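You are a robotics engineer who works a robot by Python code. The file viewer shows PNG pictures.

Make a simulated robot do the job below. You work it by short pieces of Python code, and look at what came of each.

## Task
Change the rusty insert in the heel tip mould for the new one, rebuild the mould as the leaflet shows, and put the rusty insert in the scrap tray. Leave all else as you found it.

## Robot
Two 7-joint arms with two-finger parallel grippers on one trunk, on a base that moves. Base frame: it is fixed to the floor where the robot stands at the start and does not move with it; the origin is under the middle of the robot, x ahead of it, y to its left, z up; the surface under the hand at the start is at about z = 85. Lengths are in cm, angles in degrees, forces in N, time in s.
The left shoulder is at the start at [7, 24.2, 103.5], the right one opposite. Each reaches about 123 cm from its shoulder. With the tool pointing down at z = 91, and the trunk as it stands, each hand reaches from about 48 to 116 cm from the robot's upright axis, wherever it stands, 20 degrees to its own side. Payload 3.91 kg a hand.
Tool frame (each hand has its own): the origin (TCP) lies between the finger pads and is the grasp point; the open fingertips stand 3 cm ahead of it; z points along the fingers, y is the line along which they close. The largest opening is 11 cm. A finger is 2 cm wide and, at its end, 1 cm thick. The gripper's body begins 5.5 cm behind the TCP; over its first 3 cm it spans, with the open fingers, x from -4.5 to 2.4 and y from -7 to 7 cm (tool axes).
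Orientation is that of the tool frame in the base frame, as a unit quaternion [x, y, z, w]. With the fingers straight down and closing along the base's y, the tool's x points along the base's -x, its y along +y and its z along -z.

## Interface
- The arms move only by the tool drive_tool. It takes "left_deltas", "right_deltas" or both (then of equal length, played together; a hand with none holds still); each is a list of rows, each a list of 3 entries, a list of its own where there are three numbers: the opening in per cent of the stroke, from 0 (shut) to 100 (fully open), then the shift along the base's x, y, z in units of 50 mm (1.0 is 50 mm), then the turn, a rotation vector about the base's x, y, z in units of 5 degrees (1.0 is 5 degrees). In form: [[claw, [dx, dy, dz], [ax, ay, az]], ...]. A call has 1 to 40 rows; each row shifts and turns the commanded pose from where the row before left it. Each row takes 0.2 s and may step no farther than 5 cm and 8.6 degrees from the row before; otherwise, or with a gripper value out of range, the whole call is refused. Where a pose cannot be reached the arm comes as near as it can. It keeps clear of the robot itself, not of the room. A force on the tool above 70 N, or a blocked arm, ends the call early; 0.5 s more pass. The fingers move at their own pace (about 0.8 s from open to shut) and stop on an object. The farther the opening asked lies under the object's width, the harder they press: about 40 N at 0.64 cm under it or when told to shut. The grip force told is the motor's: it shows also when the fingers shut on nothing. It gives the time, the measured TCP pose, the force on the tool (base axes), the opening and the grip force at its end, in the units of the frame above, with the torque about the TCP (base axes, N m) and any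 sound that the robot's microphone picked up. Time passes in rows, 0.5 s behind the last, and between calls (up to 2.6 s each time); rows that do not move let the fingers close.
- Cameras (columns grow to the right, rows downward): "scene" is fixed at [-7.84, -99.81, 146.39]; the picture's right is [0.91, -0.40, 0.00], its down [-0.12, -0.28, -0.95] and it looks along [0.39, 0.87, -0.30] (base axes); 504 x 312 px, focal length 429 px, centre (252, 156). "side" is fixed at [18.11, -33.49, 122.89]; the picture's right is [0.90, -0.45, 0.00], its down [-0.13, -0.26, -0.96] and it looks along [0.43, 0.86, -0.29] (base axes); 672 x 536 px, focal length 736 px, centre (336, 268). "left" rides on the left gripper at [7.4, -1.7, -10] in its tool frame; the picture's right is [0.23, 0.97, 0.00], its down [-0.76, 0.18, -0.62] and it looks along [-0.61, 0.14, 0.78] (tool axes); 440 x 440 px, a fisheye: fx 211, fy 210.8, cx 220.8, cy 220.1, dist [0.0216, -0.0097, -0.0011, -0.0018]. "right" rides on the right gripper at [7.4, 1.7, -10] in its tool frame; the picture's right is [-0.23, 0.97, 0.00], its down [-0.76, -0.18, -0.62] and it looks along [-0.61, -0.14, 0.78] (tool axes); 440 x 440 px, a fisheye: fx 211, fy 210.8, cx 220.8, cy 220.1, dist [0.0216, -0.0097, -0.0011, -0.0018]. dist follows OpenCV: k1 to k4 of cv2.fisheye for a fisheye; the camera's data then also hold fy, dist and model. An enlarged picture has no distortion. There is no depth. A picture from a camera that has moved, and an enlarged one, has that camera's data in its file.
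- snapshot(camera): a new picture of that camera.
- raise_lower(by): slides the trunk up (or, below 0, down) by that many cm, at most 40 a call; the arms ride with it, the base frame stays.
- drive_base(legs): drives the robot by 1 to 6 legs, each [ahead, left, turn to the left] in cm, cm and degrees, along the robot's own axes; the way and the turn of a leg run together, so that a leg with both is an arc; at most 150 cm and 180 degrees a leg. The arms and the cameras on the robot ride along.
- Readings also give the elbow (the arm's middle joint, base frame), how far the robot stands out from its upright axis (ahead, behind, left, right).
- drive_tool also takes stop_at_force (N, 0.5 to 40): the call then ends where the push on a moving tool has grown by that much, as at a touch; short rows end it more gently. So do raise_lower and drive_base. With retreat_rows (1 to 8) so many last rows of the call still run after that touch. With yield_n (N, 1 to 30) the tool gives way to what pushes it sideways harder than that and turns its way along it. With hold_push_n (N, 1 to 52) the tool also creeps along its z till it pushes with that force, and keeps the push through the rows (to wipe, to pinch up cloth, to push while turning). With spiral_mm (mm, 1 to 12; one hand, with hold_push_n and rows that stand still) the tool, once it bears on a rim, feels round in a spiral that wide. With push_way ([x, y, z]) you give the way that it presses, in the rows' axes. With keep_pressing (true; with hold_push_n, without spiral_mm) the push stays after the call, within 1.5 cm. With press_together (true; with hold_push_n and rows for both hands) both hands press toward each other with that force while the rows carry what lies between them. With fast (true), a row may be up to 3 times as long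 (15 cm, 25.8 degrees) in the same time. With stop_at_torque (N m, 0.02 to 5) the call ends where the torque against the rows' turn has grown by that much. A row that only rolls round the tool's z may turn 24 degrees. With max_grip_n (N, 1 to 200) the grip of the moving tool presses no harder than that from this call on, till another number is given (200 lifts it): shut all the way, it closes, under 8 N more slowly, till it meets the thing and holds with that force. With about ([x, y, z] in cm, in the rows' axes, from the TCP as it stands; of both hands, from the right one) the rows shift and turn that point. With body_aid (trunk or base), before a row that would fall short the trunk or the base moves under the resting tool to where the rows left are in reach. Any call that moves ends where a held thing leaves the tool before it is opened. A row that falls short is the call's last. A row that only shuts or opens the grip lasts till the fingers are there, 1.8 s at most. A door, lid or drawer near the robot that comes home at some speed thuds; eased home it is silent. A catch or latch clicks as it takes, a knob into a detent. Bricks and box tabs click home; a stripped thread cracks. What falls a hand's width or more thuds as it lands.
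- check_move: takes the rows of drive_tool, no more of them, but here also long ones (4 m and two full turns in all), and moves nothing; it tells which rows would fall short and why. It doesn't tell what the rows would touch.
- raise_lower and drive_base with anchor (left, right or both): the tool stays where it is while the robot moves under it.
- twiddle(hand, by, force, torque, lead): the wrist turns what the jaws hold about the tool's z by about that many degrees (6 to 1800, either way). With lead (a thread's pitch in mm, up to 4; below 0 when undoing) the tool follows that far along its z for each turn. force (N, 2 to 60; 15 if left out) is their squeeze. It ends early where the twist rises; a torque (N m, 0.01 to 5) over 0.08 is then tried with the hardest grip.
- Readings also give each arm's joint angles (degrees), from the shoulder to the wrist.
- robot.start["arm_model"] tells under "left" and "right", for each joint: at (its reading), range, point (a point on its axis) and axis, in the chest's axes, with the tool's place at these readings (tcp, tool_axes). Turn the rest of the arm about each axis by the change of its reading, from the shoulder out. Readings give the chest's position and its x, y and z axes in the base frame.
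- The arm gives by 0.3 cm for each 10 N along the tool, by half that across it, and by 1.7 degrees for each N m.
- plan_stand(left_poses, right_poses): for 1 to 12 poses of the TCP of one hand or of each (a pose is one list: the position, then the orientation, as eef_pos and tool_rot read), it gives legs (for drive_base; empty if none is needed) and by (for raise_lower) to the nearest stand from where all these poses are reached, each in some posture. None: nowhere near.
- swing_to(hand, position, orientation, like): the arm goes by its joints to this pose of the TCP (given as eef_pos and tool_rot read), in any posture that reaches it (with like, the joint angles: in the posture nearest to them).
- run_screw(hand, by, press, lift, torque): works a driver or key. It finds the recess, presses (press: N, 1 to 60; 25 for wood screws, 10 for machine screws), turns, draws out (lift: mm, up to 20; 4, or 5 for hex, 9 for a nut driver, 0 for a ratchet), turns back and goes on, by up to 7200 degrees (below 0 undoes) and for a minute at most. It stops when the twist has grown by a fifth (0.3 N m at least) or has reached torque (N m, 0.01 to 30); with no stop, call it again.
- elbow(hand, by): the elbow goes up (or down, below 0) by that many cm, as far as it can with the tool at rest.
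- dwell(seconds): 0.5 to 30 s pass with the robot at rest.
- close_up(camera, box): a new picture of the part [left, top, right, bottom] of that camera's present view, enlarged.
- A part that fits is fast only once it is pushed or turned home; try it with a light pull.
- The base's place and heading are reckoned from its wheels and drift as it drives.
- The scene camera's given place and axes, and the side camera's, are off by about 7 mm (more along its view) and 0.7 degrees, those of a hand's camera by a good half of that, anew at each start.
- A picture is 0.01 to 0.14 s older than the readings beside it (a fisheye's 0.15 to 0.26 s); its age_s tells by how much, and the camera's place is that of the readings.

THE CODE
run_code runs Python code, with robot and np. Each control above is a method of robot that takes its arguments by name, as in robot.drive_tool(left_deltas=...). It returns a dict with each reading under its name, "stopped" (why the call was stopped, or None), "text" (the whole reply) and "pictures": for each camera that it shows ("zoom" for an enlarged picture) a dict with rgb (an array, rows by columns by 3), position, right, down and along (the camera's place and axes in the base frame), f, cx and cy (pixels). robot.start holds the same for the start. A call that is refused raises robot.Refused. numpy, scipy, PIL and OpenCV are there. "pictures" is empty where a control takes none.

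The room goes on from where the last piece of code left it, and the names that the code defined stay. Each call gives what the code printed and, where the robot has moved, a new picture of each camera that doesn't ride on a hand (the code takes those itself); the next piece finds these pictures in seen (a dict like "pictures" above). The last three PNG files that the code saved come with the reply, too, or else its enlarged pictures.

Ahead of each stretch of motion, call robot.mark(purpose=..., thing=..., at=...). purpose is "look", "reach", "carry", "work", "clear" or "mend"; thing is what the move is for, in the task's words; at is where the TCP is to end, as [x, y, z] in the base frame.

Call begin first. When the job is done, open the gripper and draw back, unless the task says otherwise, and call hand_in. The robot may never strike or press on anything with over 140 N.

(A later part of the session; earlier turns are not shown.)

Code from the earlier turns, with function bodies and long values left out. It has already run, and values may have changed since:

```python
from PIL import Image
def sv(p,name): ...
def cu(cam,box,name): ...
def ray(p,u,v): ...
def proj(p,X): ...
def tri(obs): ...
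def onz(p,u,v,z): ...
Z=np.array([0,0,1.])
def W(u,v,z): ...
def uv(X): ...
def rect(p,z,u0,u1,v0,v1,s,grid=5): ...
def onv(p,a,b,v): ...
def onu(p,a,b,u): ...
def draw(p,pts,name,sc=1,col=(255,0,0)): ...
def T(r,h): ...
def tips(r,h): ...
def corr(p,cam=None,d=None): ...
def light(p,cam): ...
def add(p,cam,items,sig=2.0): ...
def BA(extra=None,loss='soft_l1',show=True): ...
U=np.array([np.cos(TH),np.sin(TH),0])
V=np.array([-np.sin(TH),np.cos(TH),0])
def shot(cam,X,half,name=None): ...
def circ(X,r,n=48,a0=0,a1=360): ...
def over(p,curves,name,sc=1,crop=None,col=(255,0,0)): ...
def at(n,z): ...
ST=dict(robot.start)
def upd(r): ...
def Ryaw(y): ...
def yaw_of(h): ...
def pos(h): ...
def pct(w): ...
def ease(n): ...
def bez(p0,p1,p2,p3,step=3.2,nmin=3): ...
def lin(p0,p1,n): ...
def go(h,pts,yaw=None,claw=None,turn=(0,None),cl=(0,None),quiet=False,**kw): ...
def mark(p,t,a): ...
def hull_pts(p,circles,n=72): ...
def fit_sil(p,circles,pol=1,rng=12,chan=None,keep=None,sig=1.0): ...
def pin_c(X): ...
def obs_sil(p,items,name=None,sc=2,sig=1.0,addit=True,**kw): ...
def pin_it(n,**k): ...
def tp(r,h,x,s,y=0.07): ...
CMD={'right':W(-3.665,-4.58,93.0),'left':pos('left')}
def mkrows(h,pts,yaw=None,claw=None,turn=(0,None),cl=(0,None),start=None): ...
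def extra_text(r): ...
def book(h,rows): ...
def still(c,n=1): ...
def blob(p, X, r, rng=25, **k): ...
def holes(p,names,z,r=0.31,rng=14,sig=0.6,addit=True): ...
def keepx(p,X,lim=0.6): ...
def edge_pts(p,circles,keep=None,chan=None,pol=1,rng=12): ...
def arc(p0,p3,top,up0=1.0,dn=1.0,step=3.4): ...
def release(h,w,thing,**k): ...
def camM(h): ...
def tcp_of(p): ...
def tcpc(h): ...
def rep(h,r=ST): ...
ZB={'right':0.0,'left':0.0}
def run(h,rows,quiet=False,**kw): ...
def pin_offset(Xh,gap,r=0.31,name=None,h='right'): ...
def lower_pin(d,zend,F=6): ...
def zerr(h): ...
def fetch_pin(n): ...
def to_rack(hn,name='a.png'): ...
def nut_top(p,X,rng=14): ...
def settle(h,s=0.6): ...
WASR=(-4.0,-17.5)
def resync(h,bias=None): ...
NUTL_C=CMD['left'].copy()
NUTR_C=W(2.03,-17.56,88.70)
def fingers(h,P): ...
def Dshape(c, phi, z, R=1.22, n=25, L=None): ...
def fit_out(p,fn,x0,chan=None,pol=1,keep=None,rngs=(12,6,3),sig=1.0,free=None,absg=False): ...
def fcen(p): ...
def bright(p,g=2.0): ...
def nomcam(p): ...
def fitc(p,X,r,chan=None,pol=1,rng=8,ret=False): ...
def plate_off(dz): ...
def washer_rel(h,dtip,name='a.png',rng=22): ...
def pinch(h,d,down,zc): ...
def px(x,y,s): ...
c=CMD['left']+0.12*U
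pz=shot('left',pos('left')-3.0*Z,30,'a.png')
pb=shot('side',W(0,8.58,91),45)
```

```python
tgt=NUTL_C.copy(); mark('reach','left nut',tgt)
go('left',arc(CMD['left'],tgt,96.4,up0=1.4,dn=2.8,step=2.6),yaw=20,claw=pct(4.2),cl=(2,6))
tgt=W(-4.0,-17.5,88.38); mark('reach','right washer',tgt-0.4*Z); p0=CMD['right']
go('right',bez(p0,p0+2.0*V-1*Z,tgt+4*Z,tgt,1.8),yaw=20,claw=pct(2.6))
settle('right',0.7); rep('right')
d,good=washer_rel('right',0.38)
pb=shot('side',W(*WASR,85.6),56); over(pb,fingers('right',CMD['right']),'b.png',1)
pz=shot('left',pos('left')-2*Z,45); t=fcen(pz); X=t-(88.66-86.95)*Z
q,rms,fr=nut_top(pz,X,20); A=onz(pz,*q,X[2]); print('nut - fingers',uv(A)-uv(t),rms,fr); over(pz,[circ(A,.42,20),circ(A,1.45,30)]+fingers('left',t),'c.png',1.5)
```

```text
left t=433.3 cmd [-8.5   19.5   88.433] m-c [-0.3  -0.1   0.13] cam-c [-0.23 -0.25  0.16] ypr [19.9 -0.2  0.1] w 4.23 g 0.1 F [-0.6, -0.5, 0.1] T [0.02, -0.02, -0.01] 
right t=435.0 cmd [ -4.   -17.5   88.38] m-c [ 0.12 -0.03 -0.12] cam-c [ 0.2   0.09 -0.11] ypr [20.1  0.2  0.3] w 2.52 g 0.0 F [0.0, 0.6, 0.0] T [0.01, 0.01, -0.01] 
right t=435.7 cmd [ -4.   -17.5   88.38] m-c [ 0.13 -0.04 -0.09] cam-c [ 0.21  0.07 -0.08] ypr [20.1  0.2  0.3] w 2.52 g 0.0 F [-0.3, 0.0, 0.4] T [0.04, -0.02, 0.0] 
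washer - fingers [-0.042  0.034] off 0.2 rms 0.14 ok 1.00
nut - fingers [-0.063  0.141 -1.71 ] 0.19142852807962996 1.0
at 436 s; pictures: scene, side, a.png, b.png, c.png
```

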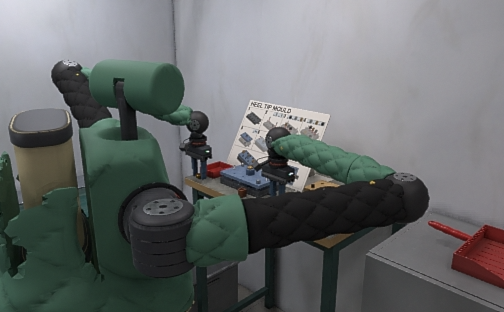

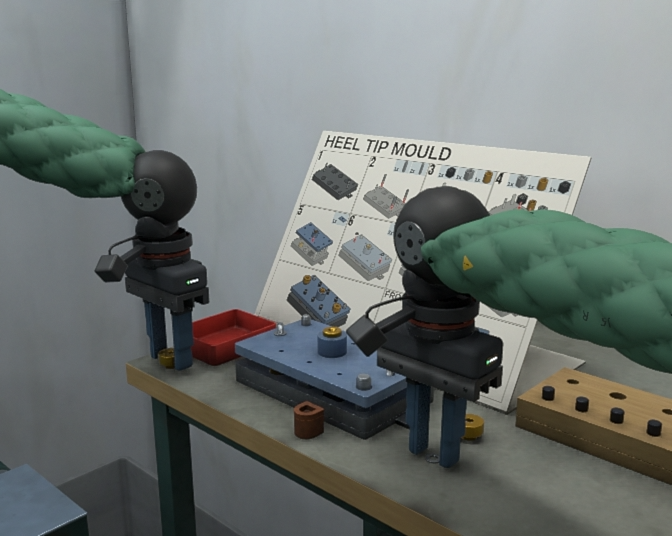

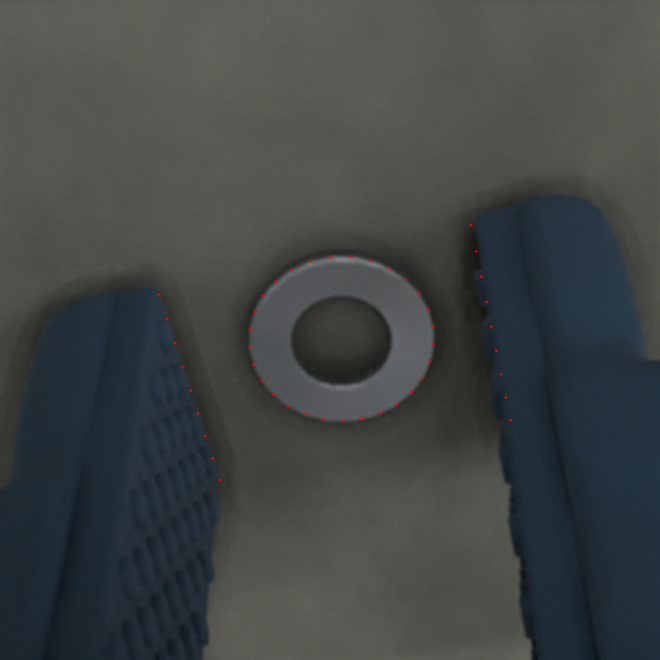

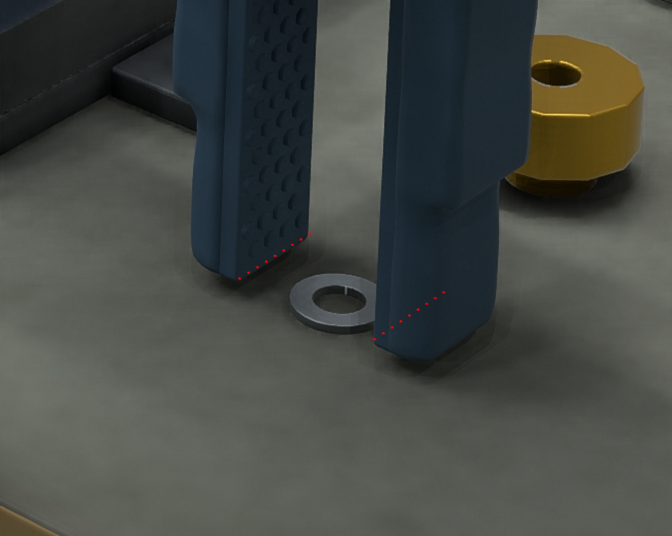

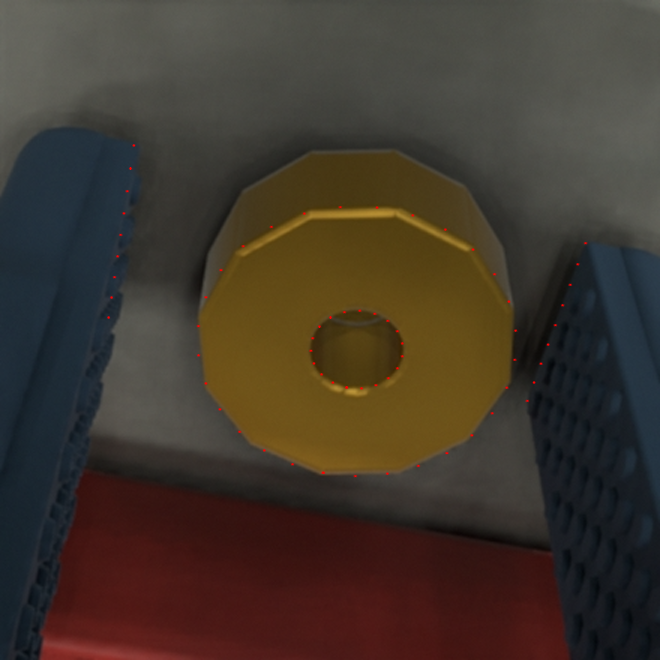

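```python
assert pinch('right',d,0.2,87.97)
tgt=W(-0.02,-8.55,94.65); mark('carry','right washer onto its stud',W(0,-8.55,93.2))
go('right',arc(CMD['right'],tgt,96.2,up0=2.6,dn=0,step=2.2),yaw=20)
settle('right',0.8); rep('right')
def stud_pics(h,v):
    pz=shot(h,pos(h)-3.4*Z,30); pb=shot('side',W(0,v,91),45)
    over(bright(pz,1.3),[],'a.png',2); over(bright(pb,1.3),[],'b.png',3,crop=[200,160,460,400]); return pz,pb
pz,pb=stud_pics('right',-8.58)
```

```text
right t=438.1 cmd [ -4.042 -17.466  88.18 ] m-c [ 0.2  -0.09 -0.13] cam-c [ 0.32 -0.16 -0.22] ypr [20.2  0.2 -0.1] w 1.44 g 11.1 F [0.8, -1.0, 1.0] T [0.01, -0.05, -0.02] 
[-0.18, -0.16, 2.84]
right t=440.6 cmd [-0.02 -8.55 94.65] m-c [-0.15  0.   -0.01] cam-c [ 0.17  0.23 -0.05] ypr [20.1  0.3 -0.1] w 1.44 g 11.9 F [-0.4, -0.1, -0.2] T [-0.01, 0.01, -0.01] 
right t=441.4 cmd [-0.02 -8.55 94.65] m-c [-0.17  0.02 -0.01] cam-c [ 0.16  0.25 -0.05] ypr [20.1  0.3 -0.1] w 1.44 g 12.0 F [0.3, 0.0, -0.4] T [-0.02, 0.0, -0.01]
at 441 s; pictures: scene, side, a.png, b.png
```

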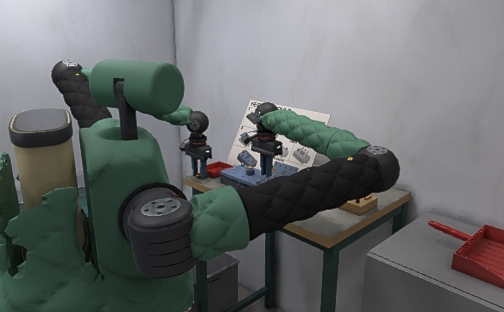

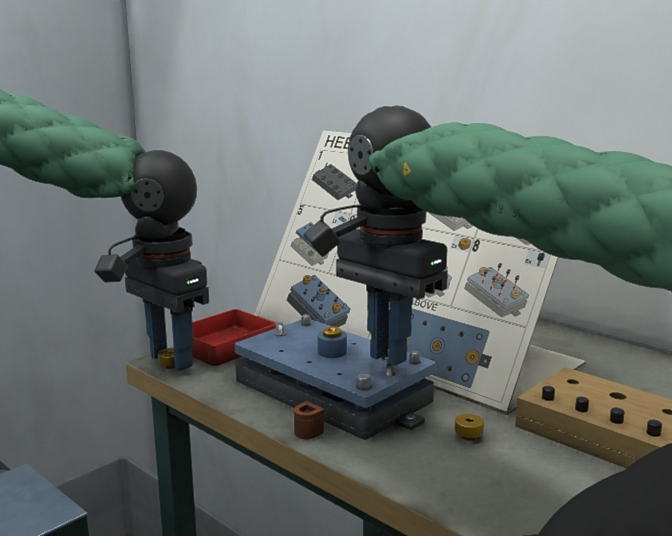

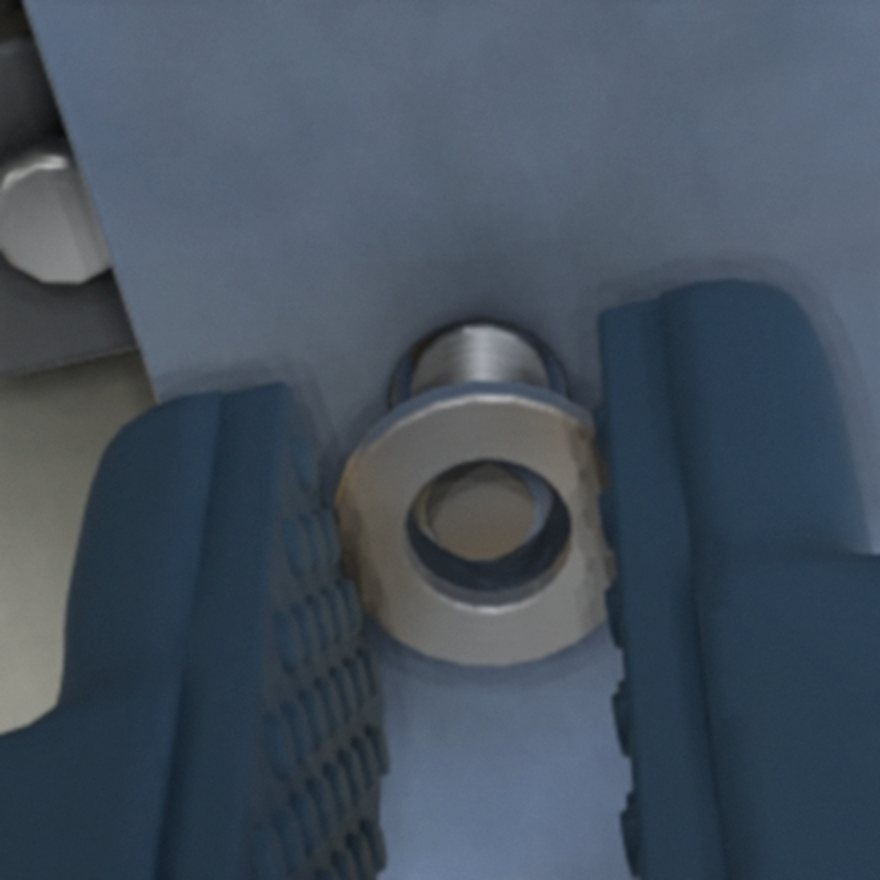

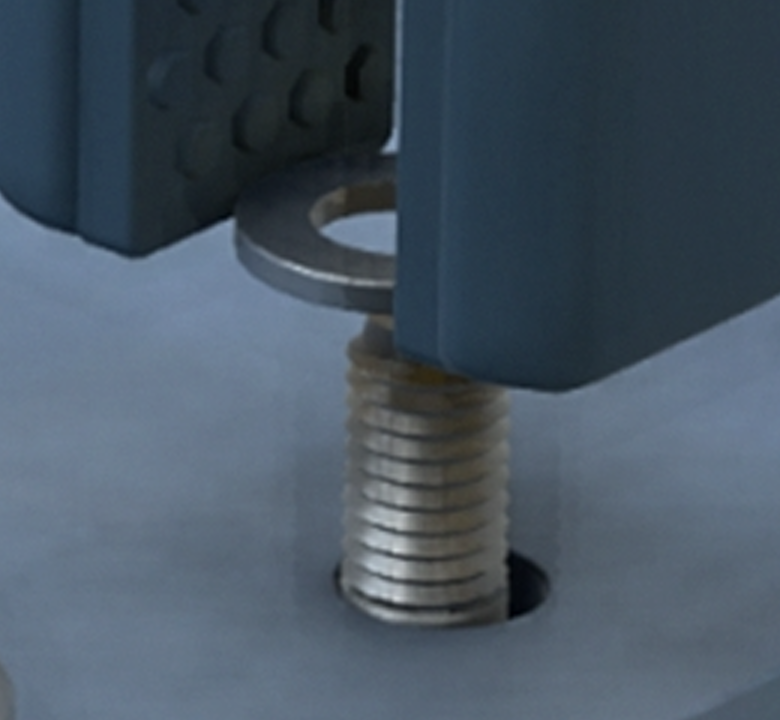

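```python
c=CMD['right']+0.17*U-0.06*V
go('right',[c-0.08*U-0.1*Z,c-0.25*Z])
settle('right',0.6)
pz,pb=stud_pics('right',-8.58)
over(bright(pz,1.3),[],'a.png',2,crop=[120,110,360,360])
```

```text
right t=441.9 cmd [ 0.15 -8.61 94.4 ] m-c [ 0.17  0.02 -0.03] cam-c [0.23 0.11 0.05] ypr [20.1  0.2 -0.1] w 1.44 g 11.3 F [0.7, 0.4, -0.2] T [0.01, 0.0, -0.03]
at 443 s; pictures: scene, side, b.png, a.png
```

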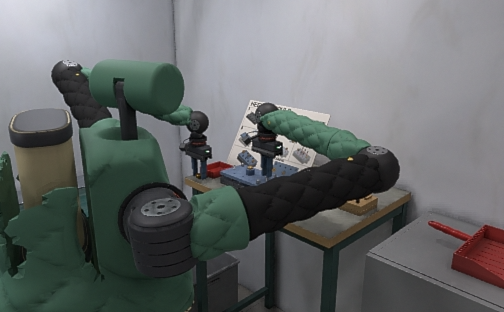

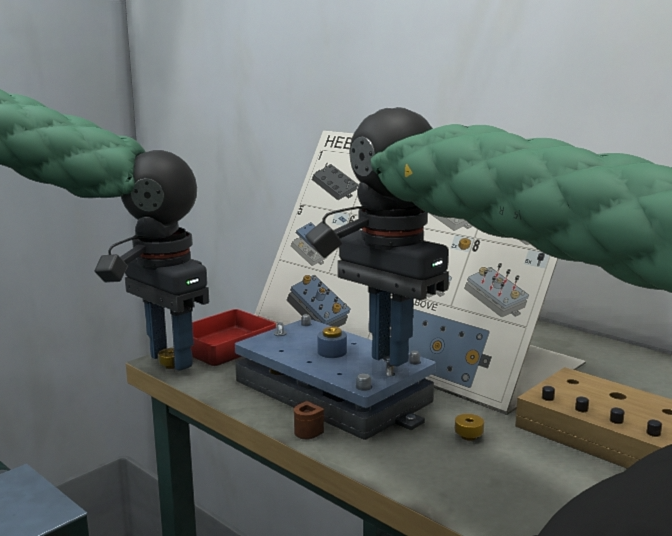

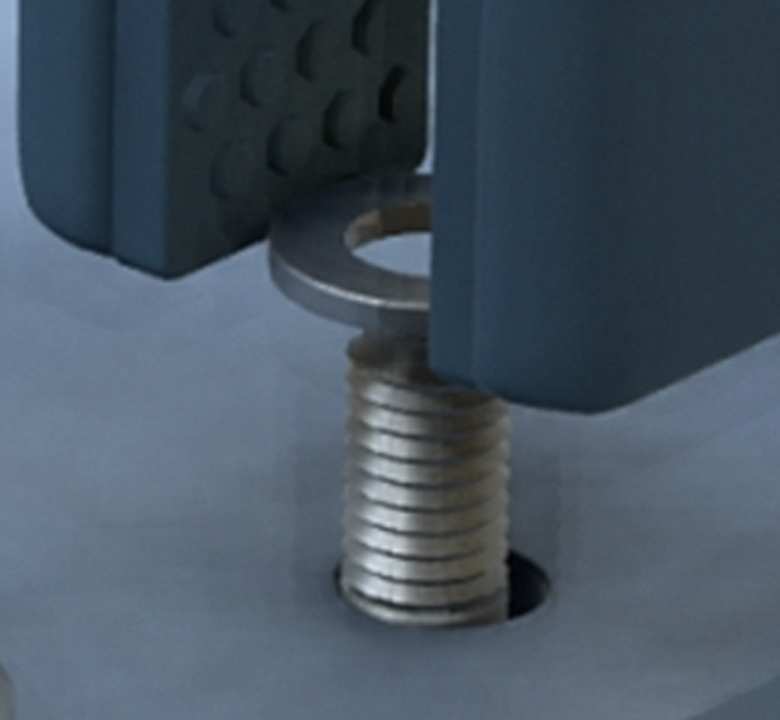

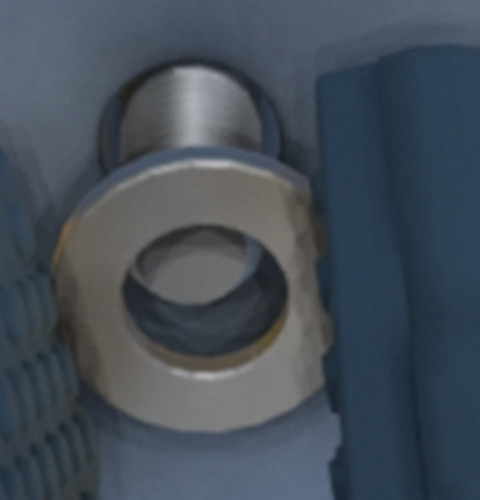

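```python
ZB['right']=0.0
c=CMD['right']-0.04*U-0.03*V
r=go('right',[c-k*Z for k in(.1,.3,.55,.85,1.15,1.4,1.55)],stop_at_force=3.0)
settle('right',0.5)
pz,pb=stud_pics('right',-8.58)
over(bright(pz,1.3),[],'a.png',2,crop=[120,110,360,360])
```

```text
right t=444.0 cmd [ 0.11  -8.64  93.692] m-c [-0.02  0.1  -0.  ] cam-c [0.17 0.19 0.  ] ypr [20.2  0.3 -0. ] w 1.44 g 10.9 F [-1.6, 1.0, -0.8] T [0.05, 0.03, 0.0] STOP: stopped in row 5 (right hand): the force on the tool changed by as much as was asked; the commanded pose now lies on the row's line, as far along as the tool got
at 445 s; pictures: scene, side, b.png, a.png
```

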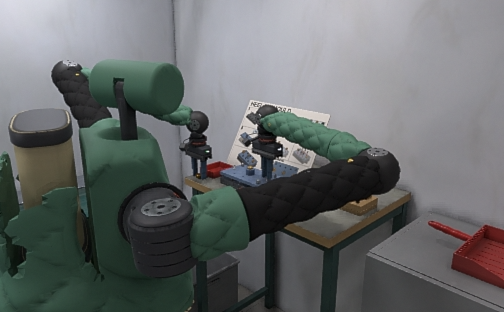

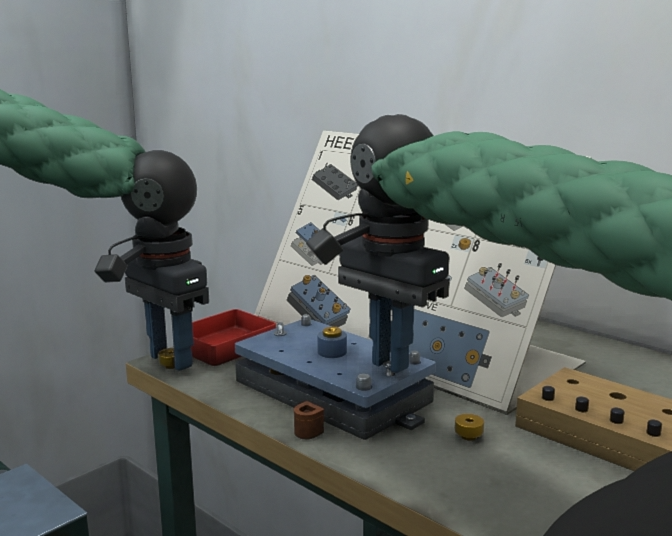

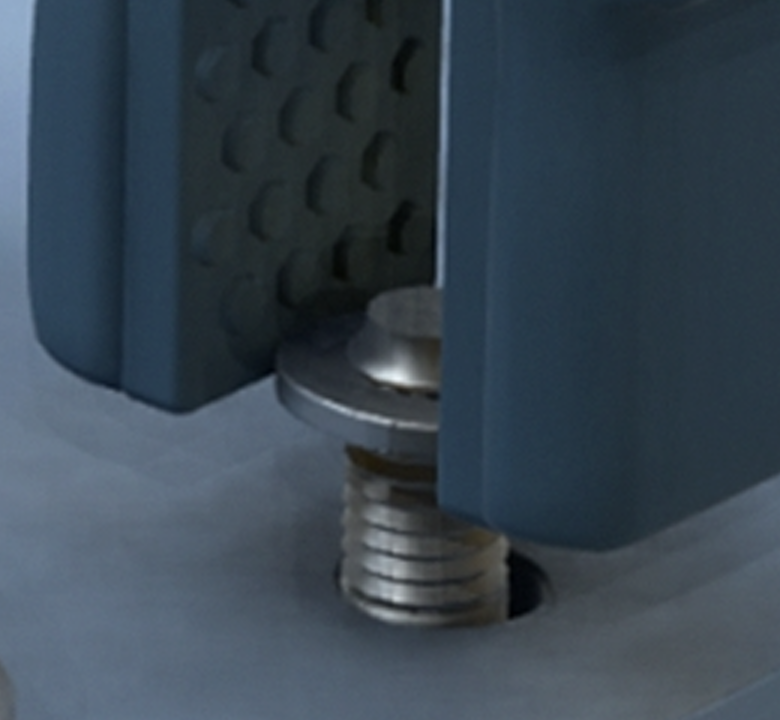

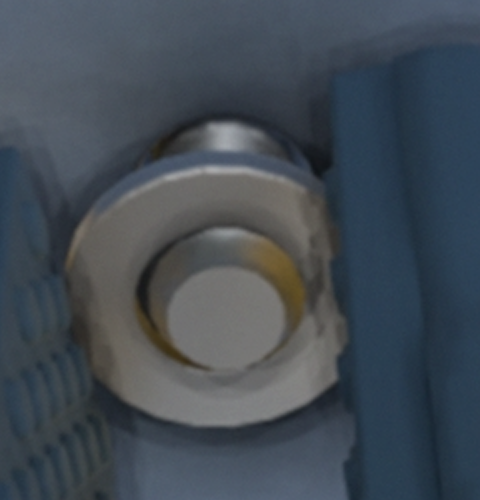

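```python
release('right',2.5,'right washer')
settle('right',0.5)
pb=shot('side',W(0,-8.58,91),45); over(bright(pb,1.3),[],'b.png',3,crop=[200,160,460,400])
sh,off,rms,fr,Q=fit_sil(pb,[(W(0,-8.58,89.97),0.8)],pol=-1,rng=6); print(sh,rms,fr)
pz=shot('right',pos('right')-3.4*Z,30,'a.png')
```

```text
[0.894 2.434] 0.6811611289620974 0.8611111111111112
at 446 s; pictures: scene, side, b.png, a.png
```

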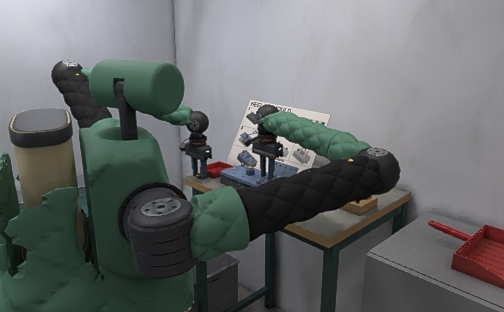

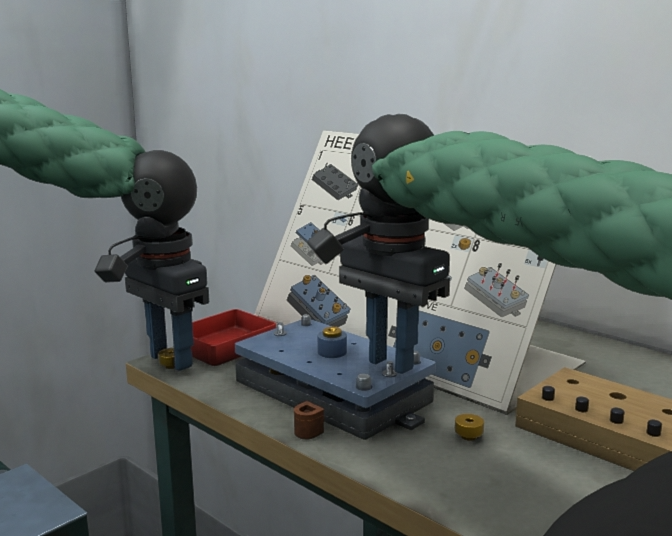

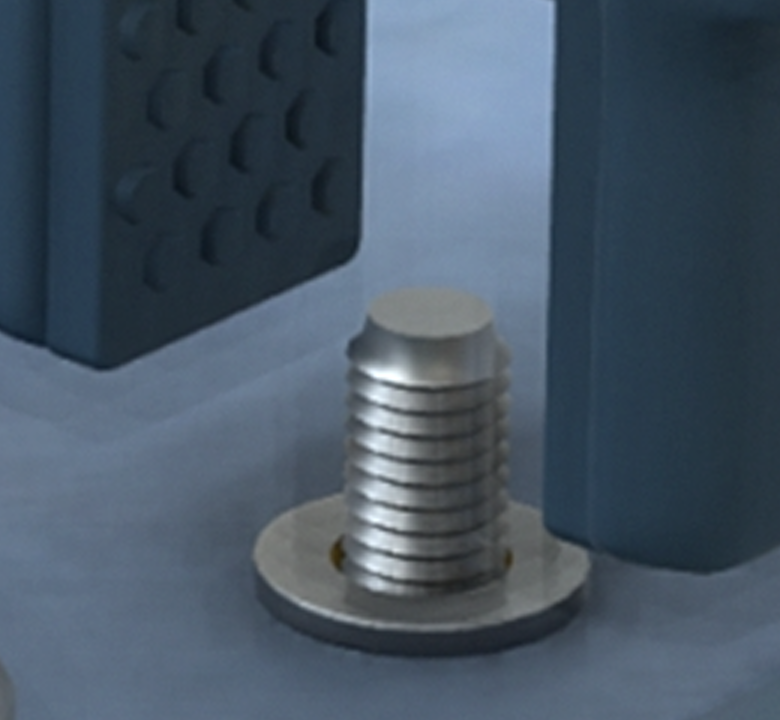

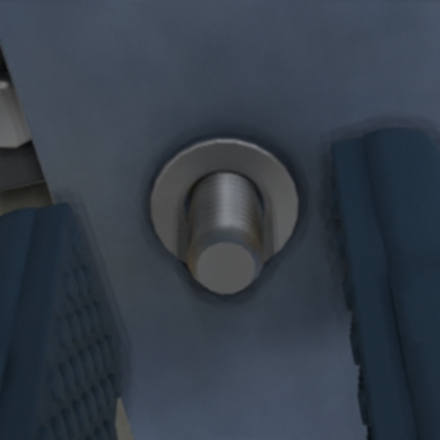

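```python
tgt=NUTR_C.copy(); tgt[2]=88.72; mark('reach','right nut',tgt)
go('right',arc(CMD['right'],tgt,96.0,up0=1.2,dn=2.8,step=2.4),yaw=20,claw=pct(4.2),cl=(2,6))
settle('right',0.6)
pz=shot('right',pos('right')-2*Z,45); t=fcen(pz); X=t-(88.72-86.95)*Z
q,rms,fr=nut_top(pz,X,22); A=onz(pz,*q,X[2]); dn=(A-t)*[1,1,0]; print('nut - fingers',uv(A)-uv(t),rms,fr); over(pz,[circ(A,.42,20),circ(A,1.45,30)]+fingers('right',t),'c.png',1.2)
assert np.linalg.norm(dn)<0.4
if np.linalg.norm(dn)>0.07: go('right',[CMD['right']+dn],claw=pct(3.6))
run('right',still(0),max_grip_n=25)
assert 2.75<ST['right_width']<3.1
tgt=W(0.05,-8.58,95.3); mark('carry','right nut onto its stud',W(0.05,-8.58,94.2))
go('right',arc(CMD['right'],tgt,96.8,up0=2.6,dn=0,step=2.2),yaw=20)
settle('right',0.8); rep('right')
def nut_pics(h,v):
    pz=shot(h,pos(h)-2.9*Z,37); pb=shot('side',W(0,v,91.6),45)
    over(bright(pz,1.2),[],'a.png',2); over(bright(pb,1.3),[],'b.png',2,crop=[150,100,520,440]); return pz,pb
pz,pb=nut_pics('right',-8.58)
```

```text
right t=448.2 cmd [  2.03 -17.56  88.72] m-c [ 0.15 -0.05 -0.1 ] cam-c [ 0.21 -0.16 -0.07] ypr [20.   0.3  0.2] w 4.23 g 0.1 F [-0.7, -1.3, 0.8] T [-0.01, 0.0, 0.02] 
nut - fingers [-0.146  0.06  -1.77 ] 0.22482736370508558 1.0
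right t=449.9 cmd [  1.884 -17.5    88.72 ] m-c [ 0.12 -0.1   0.1 ] cam-c [ 0.24 -0.02 -0.01] ypr [20.   0.4  0.2] w 3.64 g 0.0 F [-0.2, -0.2, 0.5] T [0.01, -0.07, 0.01] 
right t=451.2 cmd [  1.884 -17.5    88.72 ] m-c [ 0.11 -0.11  0.14] cam-c [ 0.24 -0.02  0.02] ypr [20.   0.2  0.1] w 2.93 g 24.3 F [-0.2, -1.0, 0.8] T [-0.05, 0.02, 0.02] 
right t=453.4 cmd [ 0.05 -8.58 95.3 ] m-c [ 0.21 -0.15 -0.25] cam-c [ 0.24 -0.09 -0.27] ypr [20.1  0.3 -0. ] w 2.93 g 24.0 F [-0.2, -0.2, -0.4] T [0.04, 0.05, 0.0] 
right t=454.2 cmd [ 0.05 -8.58 95.3 ] m-c [ 0.21 -0.17 -0.21] cam-c [ 0.24 -0.11 -0.23] ypr [20.2  0.2 -0. ] w 2.93 g 23.6 F [-0.3, 0.5, 1.0] T [-0.05, 0.0, 0.03]
at 454 s; pictures: scene, side, c.png, a.png, b.png
```

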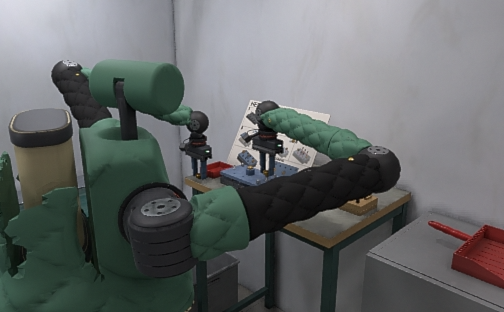

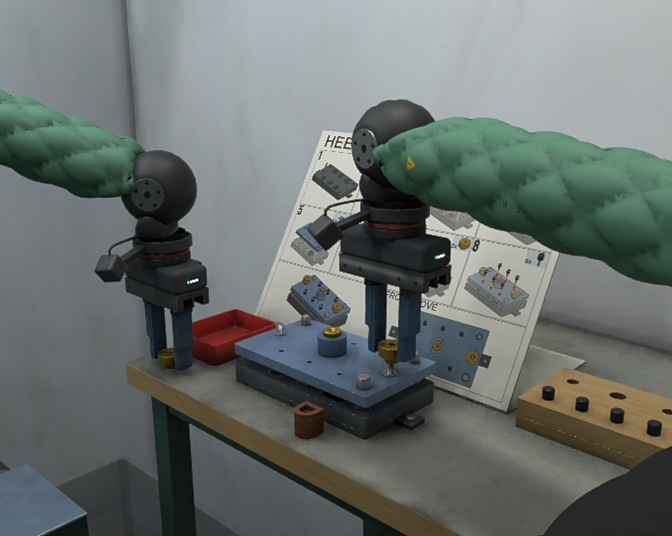

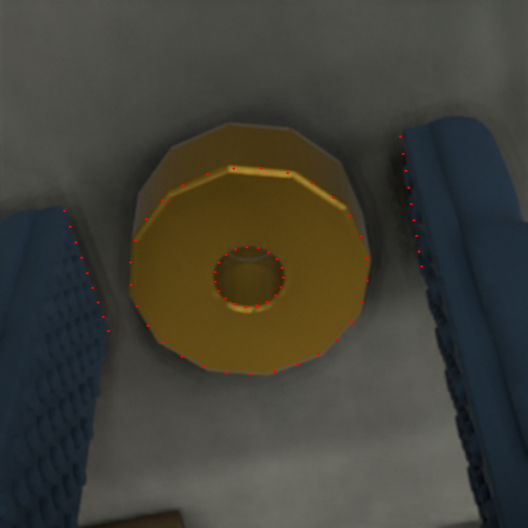

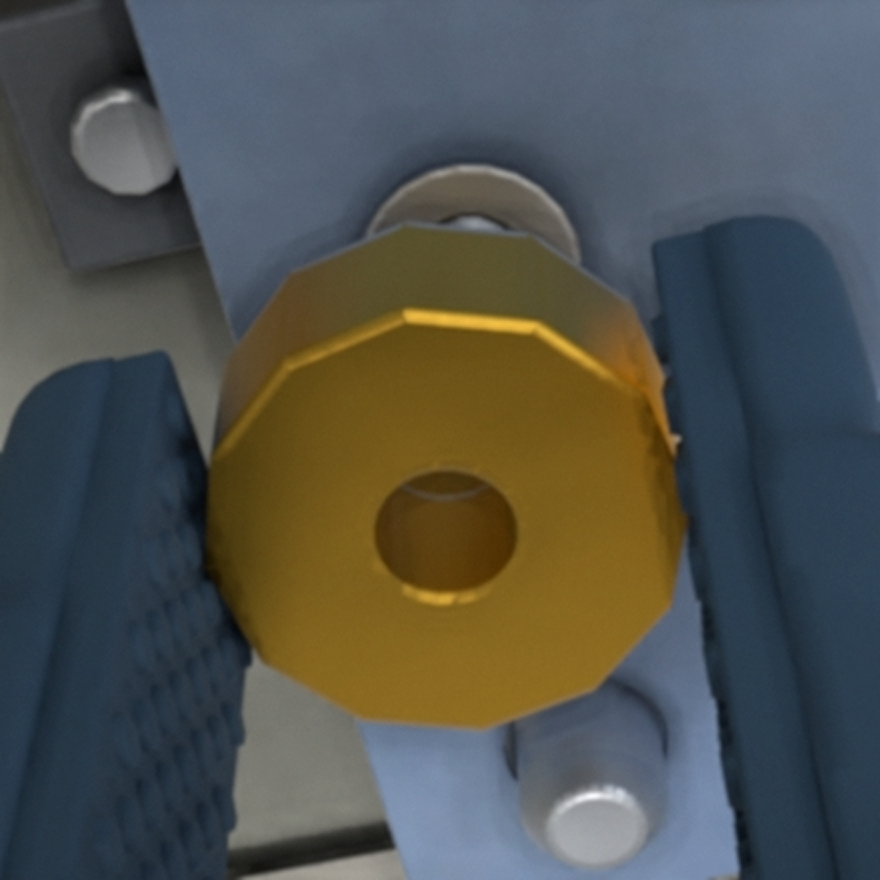

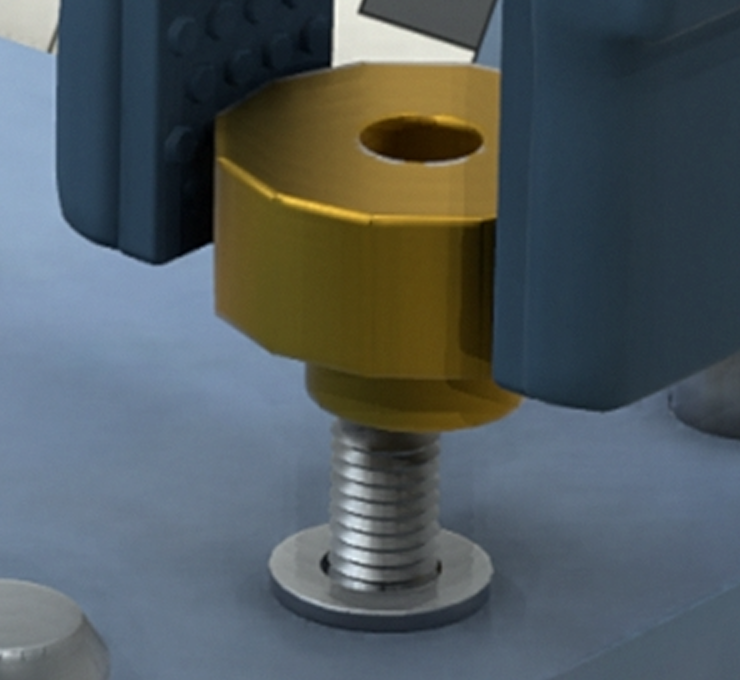

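```python
def nut_off(h,v,pz,pb):
    t=fcen(pz); X=t-1.77*Z
    qh,r1,f1=nut_top(pz,X,22); A=onz(pz,*qh,X[2])
    qs,r2,f2=nut_top(pb,A,26); Xn,e=tri([(pz,*qh),(pb,*qs)])
    Xw=W(0,v,89.95)
    sh,off,r3,f3,Q=fit_sil(pz,[(Xw+(A-W(0,v,A[2]))*0,0.8)],pol=-1,rng=26,keep=lambda Q,N:N[:,1]<-0.35); wh=proj(pz,Xw)+sh
    sh,off,r4,f4,Q2=fit_sil(pb,[(Xw,0.8)],pol=-1,rng=6); ws=proj(pb,Xw)+sh
    Xs,e2=tri([(pz,*wh),(pb,*ws)])
    print('nut',uv(Xn),e,'washer',uv(Xs),e2,'rms',np.round([r1,r2,r3,r4],2),np.round([f1,f2,f3,f4],2)); d=Xs-Xn
    print('washer - nut',np.array([d@U,d@V,d[2]]))
    over(bright(pz,1.2),[circ(Xn,.42,20),circ(Xs,.8,30),circ(np.r_[Xn[:2],Xs[2]],.8,60,120,240)],'a.png',1.6)
    over(bright(pb,1.3),[circ(Xn,.42,20),circ(Xs,.8,30),circ(Xn-1.9*Z,.78,30),circ(Xs+1.24*Z,.31,12)],'b.png',2,crop=[150,100,520,440])
    return d
d=nut_off('right',-8.58,pz,pb)
```

```text
nut [ 0.183 -8.75  93.224] [0.01, 0.01] washer [ 0.097 -8.532 89.889] [0.01, 0.01] rms [0.21 0.79 0.16 0.67] [1.   1.   1.   0.93]
washer - nut [-0.086  0.218 -3.335]
at 454 s; pictures: a.png, b.png
```

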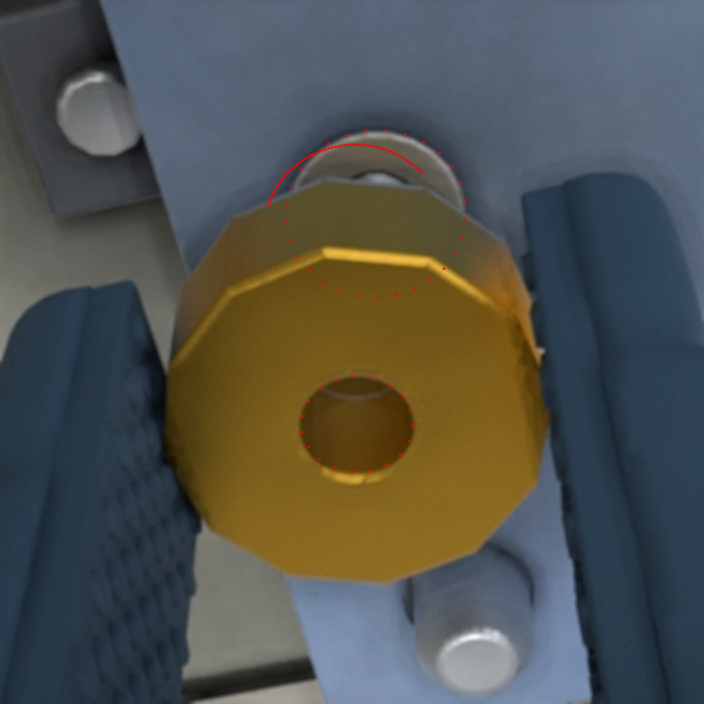

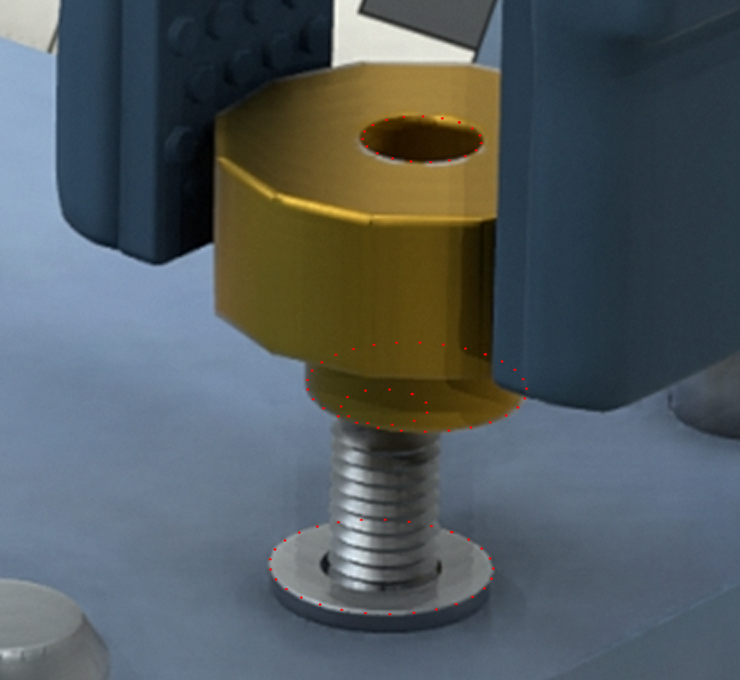

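```python
go('right',[CMD['right']-0.07*U+0.20*V])
settle('right',0.6)
pz,pb=nut_pics('right',-8.58); d=nut_off('right',-8.58,pz,pb)
```

```text
right t=454.8 cmd [-0.02 -8.38 95.3 ] m-c [ 0.17 -0.07 -0.15] cam-c [ 0.3  -0.09 -0.16] ypr [20.1  0.2  0. ] w 2.93 g 23.5 F [0.7, -0.2, -0.8] T [-0.01, 0.0, 0.0] 
nut [ 0.15  -8.517 93.3  ] [0.05, 0.05] washer [ 0.093 -8.573 89.918] [0.04, 0.04] rms [0.22 0.76 0.25 0.66] [1.   1.   1.   0.93]
washer - nut [-0.057 -0.056 -3.382]
at 455 s; pictures: scene, side, a.png, b.png
```

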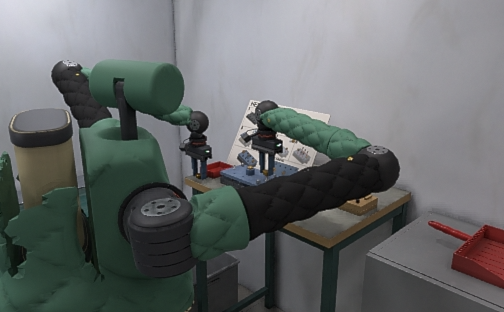

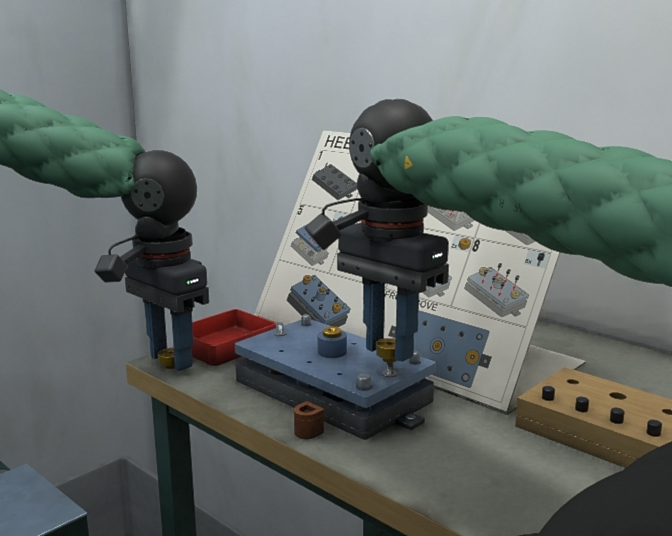

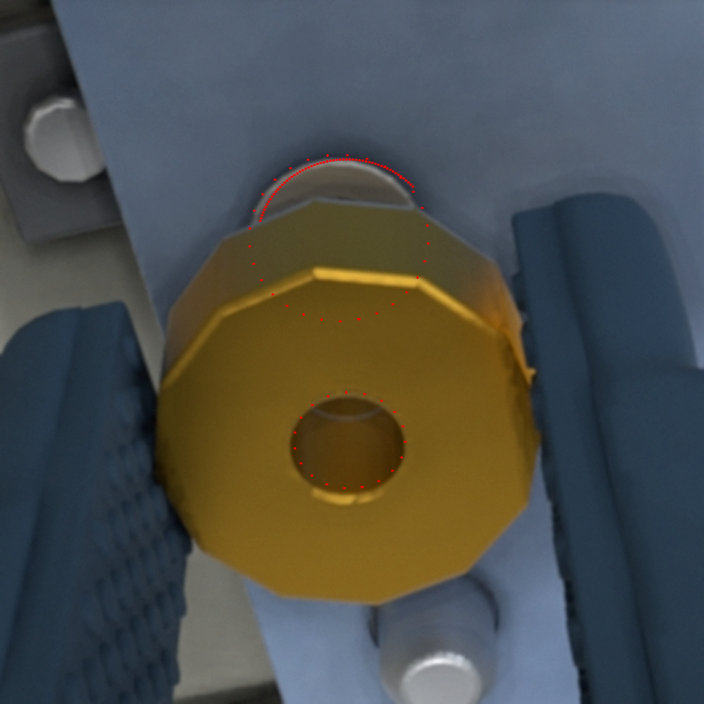

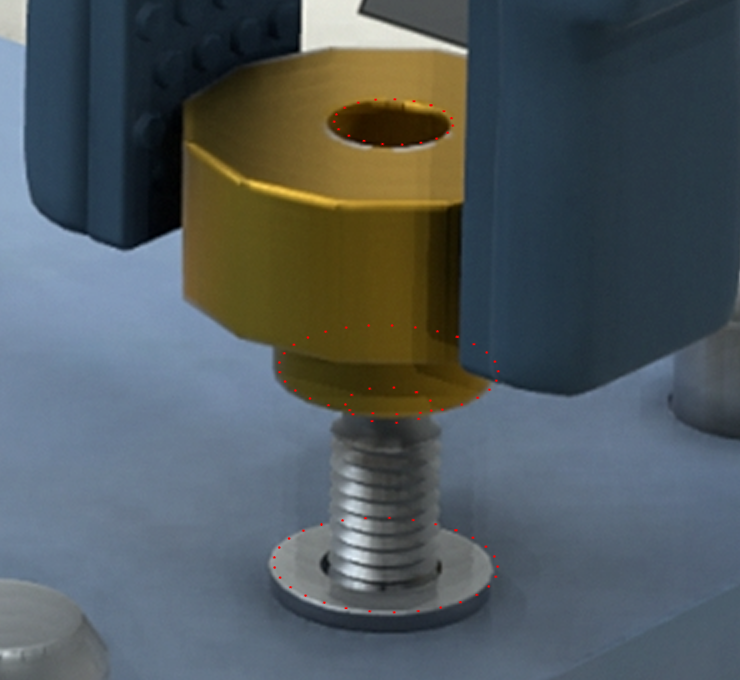

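```python
ZB['right']=-0.1
c=CMD['right']-0.04*U-0.06*V
r=go('right',[c-k*Z for k in(.1,.3,.5,.7,.9,1.1,1.3)],stop_at_force=7)
settle('right',0.5); print(ST.get('right_mean force'))
pb=shot('side',W(0,-8.58,91.6),45)
def nut_h(pb,v,z0):
    qs,r2,f2=nut_top(pb,W(0,v,z0),30); o,dd=ray(pb,*qs); X=W(0,v,0); hd=np.r_[dd[:2],0]; s=((X-o)@hd)/(dd@hd); P=o+s*dd
    print('nut top z %.2f lateral %.2f rms %.2f ok %.2f'%(P[2],np.cross(hd/np.linalg.norm(hd),(P-X)*[1,1,0])[2]*-1,r2,f2)); return P[2]
nut_h(pb,-8.58,92.6)
over(bright(pb,1.3),[],'b.png',2,crop=[150,100,520,440])
pz=shot('right',pos('right')-2.9*Z,37,'a.png')
```

```text
right t=457.6 cmd [-0.06  -8.44  94.288] m-c [ 0.23 -0.15 -0.1 ] cam-c [ 0.18 -0.14 -0.1 ] ypr [20.   0.2 -0.3] w 2.93 g 23.8 F [1.1, -2.3, -0.2] T [-0.01, -0.01, 0.0] STOP: stopped in row 7 (right hand): the force on the tool changed by as much as was asked; the commanded pose now lies on the row's line, as far along as the tool got
[1.95, -3.29, -0.29]
nut top z 92.30 lateral 0.03 rms 0.75 ok 1.00
at 458 s; pictures: scene, side, b.png, a.png
```

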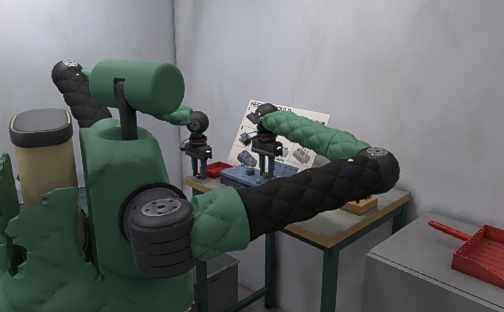

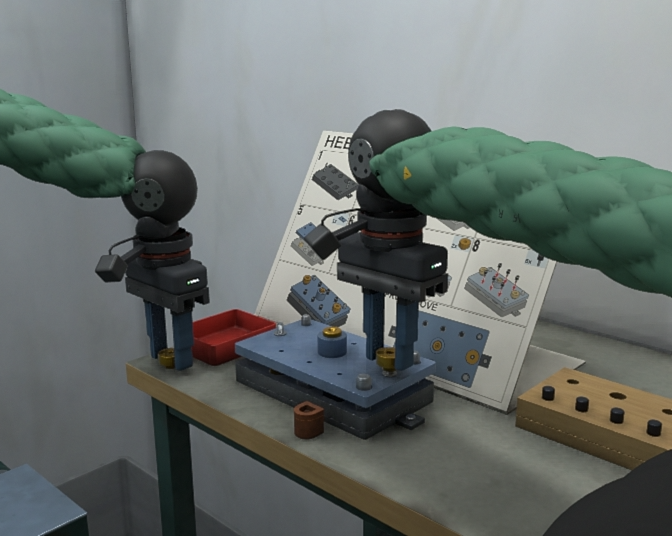

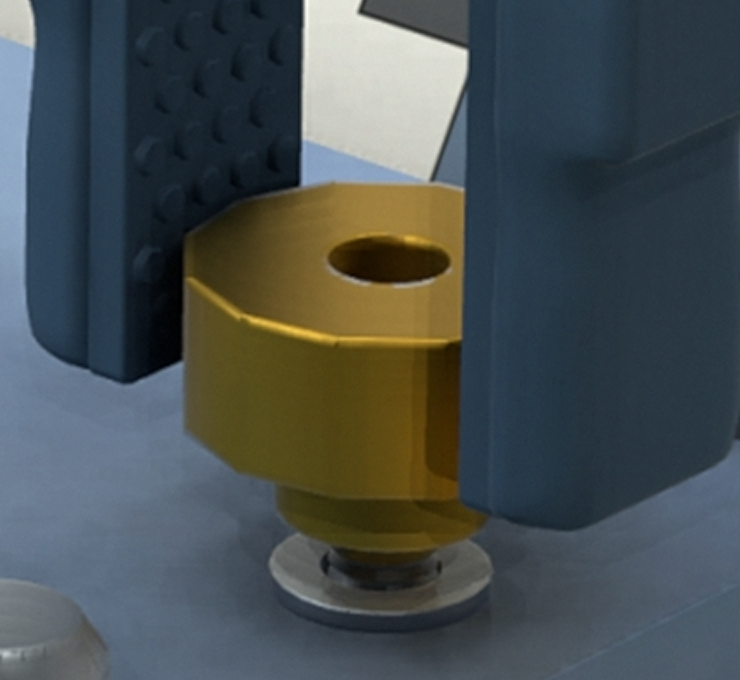

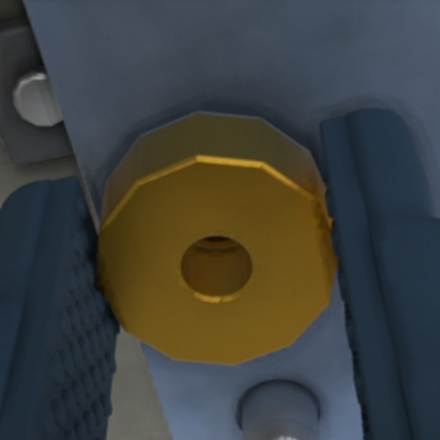

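```python
mark('work','screw the right nut tight',CMD['right']-0.5*Z)
go('right',[CMD['right']+0.01*U-0.06*V-0.06*Z],max_grip_n=200)
r=upd(robot.twiddle(hand='right',by=1800,force=20,torque=0.6,lead=1.25)); rep('right',r); extra_text(r)
pb=shot('side',W(0,-8.58,91.6),45); nut_h(pb,-8.58,92.1)
over(bright(pb,1.3),[],'b.png',2,crop=[150,100,520,440])
```

```text
right t=458.7 cmd [-0.05  -8.5   94.228] m-c [ 0.22 -0.09 -0.04] cam-c [ 0.17 -0.09 -0.05] ypr [19.9  0.1 -0.2] w 2.9 g 39.2 F [0.2, -3.1, 2.0] T [-0.08, -0.07, 0.03] 
right t=521.1 cmd [-0.05  -8.5   94.228] m-c [ 0.36 -0.1  -0.59] cam-c [ 0.26  0.05 -0.71] ypr [99.5 -0.7  0.2] w 4.49 g 0.1 F [-0.1, -0.6, 0.6] T [0.01, 0.01, 0.0] 
  >> fingers rolled: 1180.0 | strokes: 7
nut top z 92.00 lateral -0.39 rms 1.00 ok 0.76
at 521 s; pictures: scene, side, b.png
```

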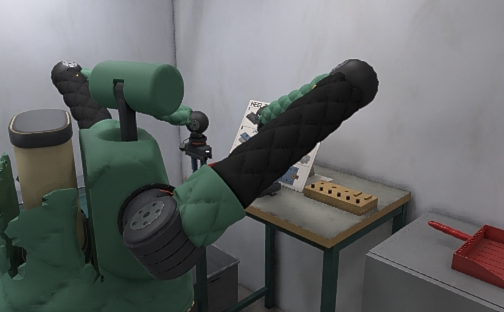

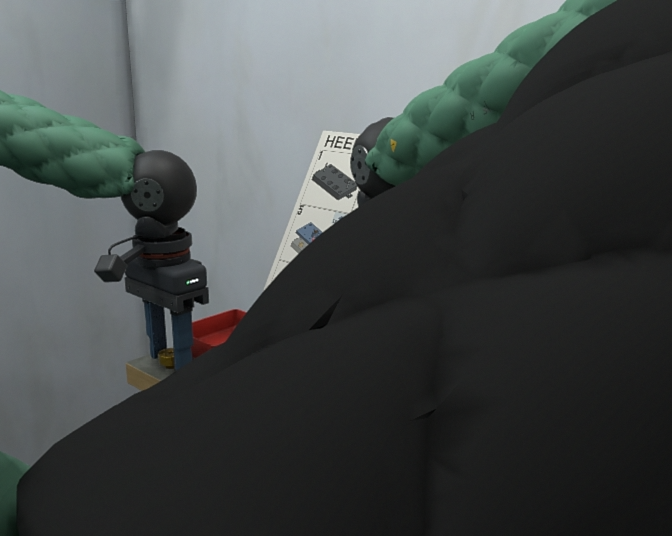

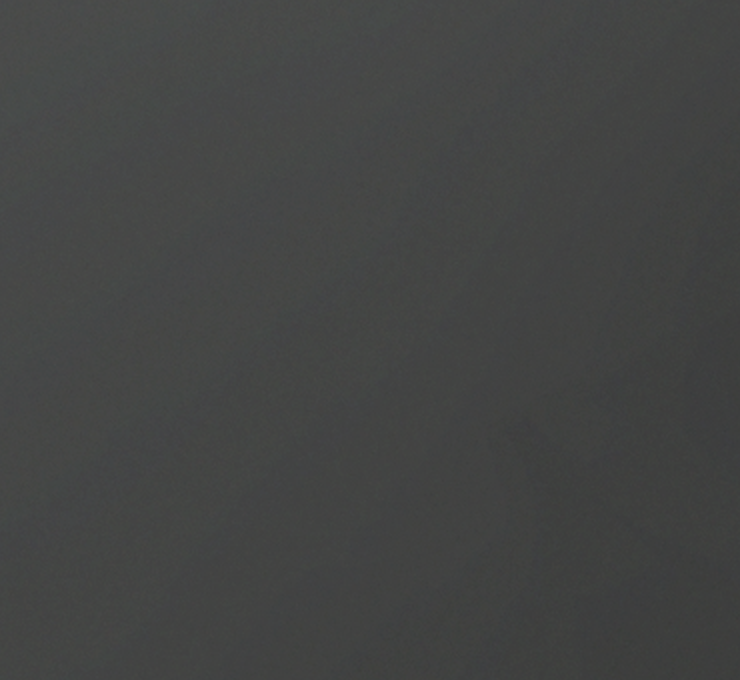

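```python
print(ST['right_joint angles'],ST['right_elbow'])
pz=shot('right',W(0,-8.58,91.2),45,'a.png')
r=upd(robot.twiddle(hand='right',by=900,force=20,torque=0.6,lead=1.25)); rep('right',r); extra_text(r)
print(ST['right_joint angles'],ST['right_elbow'])
pz2=shot('right',W(0,-8.58,91.2),45,'b.png')
```

```text
[121.0, -2.2, -108.4, 101.2, -61.0, 66.4, 172.8] [53.81, -18.74, 130.52]
right t=583.3 cmd [-0.05  -8.5   94.228] m-c [ 0.12 -0.05 -1.25] cam-c [ 0.41  0.02 -1.13] ypr [98.7 -1.  -0.2] w 4.48 g 0.0 F [-0.5, 0.5, -0.3] T [-0.01, -0.02, -0.03] 
  >> fingers rolled: 900.0 | strokes: 6
[122.0, -2.6, -109.8, 101.5, -60.4, 64.5, 173.2] [53.22, -18.19, 131.1]
at 583 s; pictures: scene, side, a.png, b.png
```

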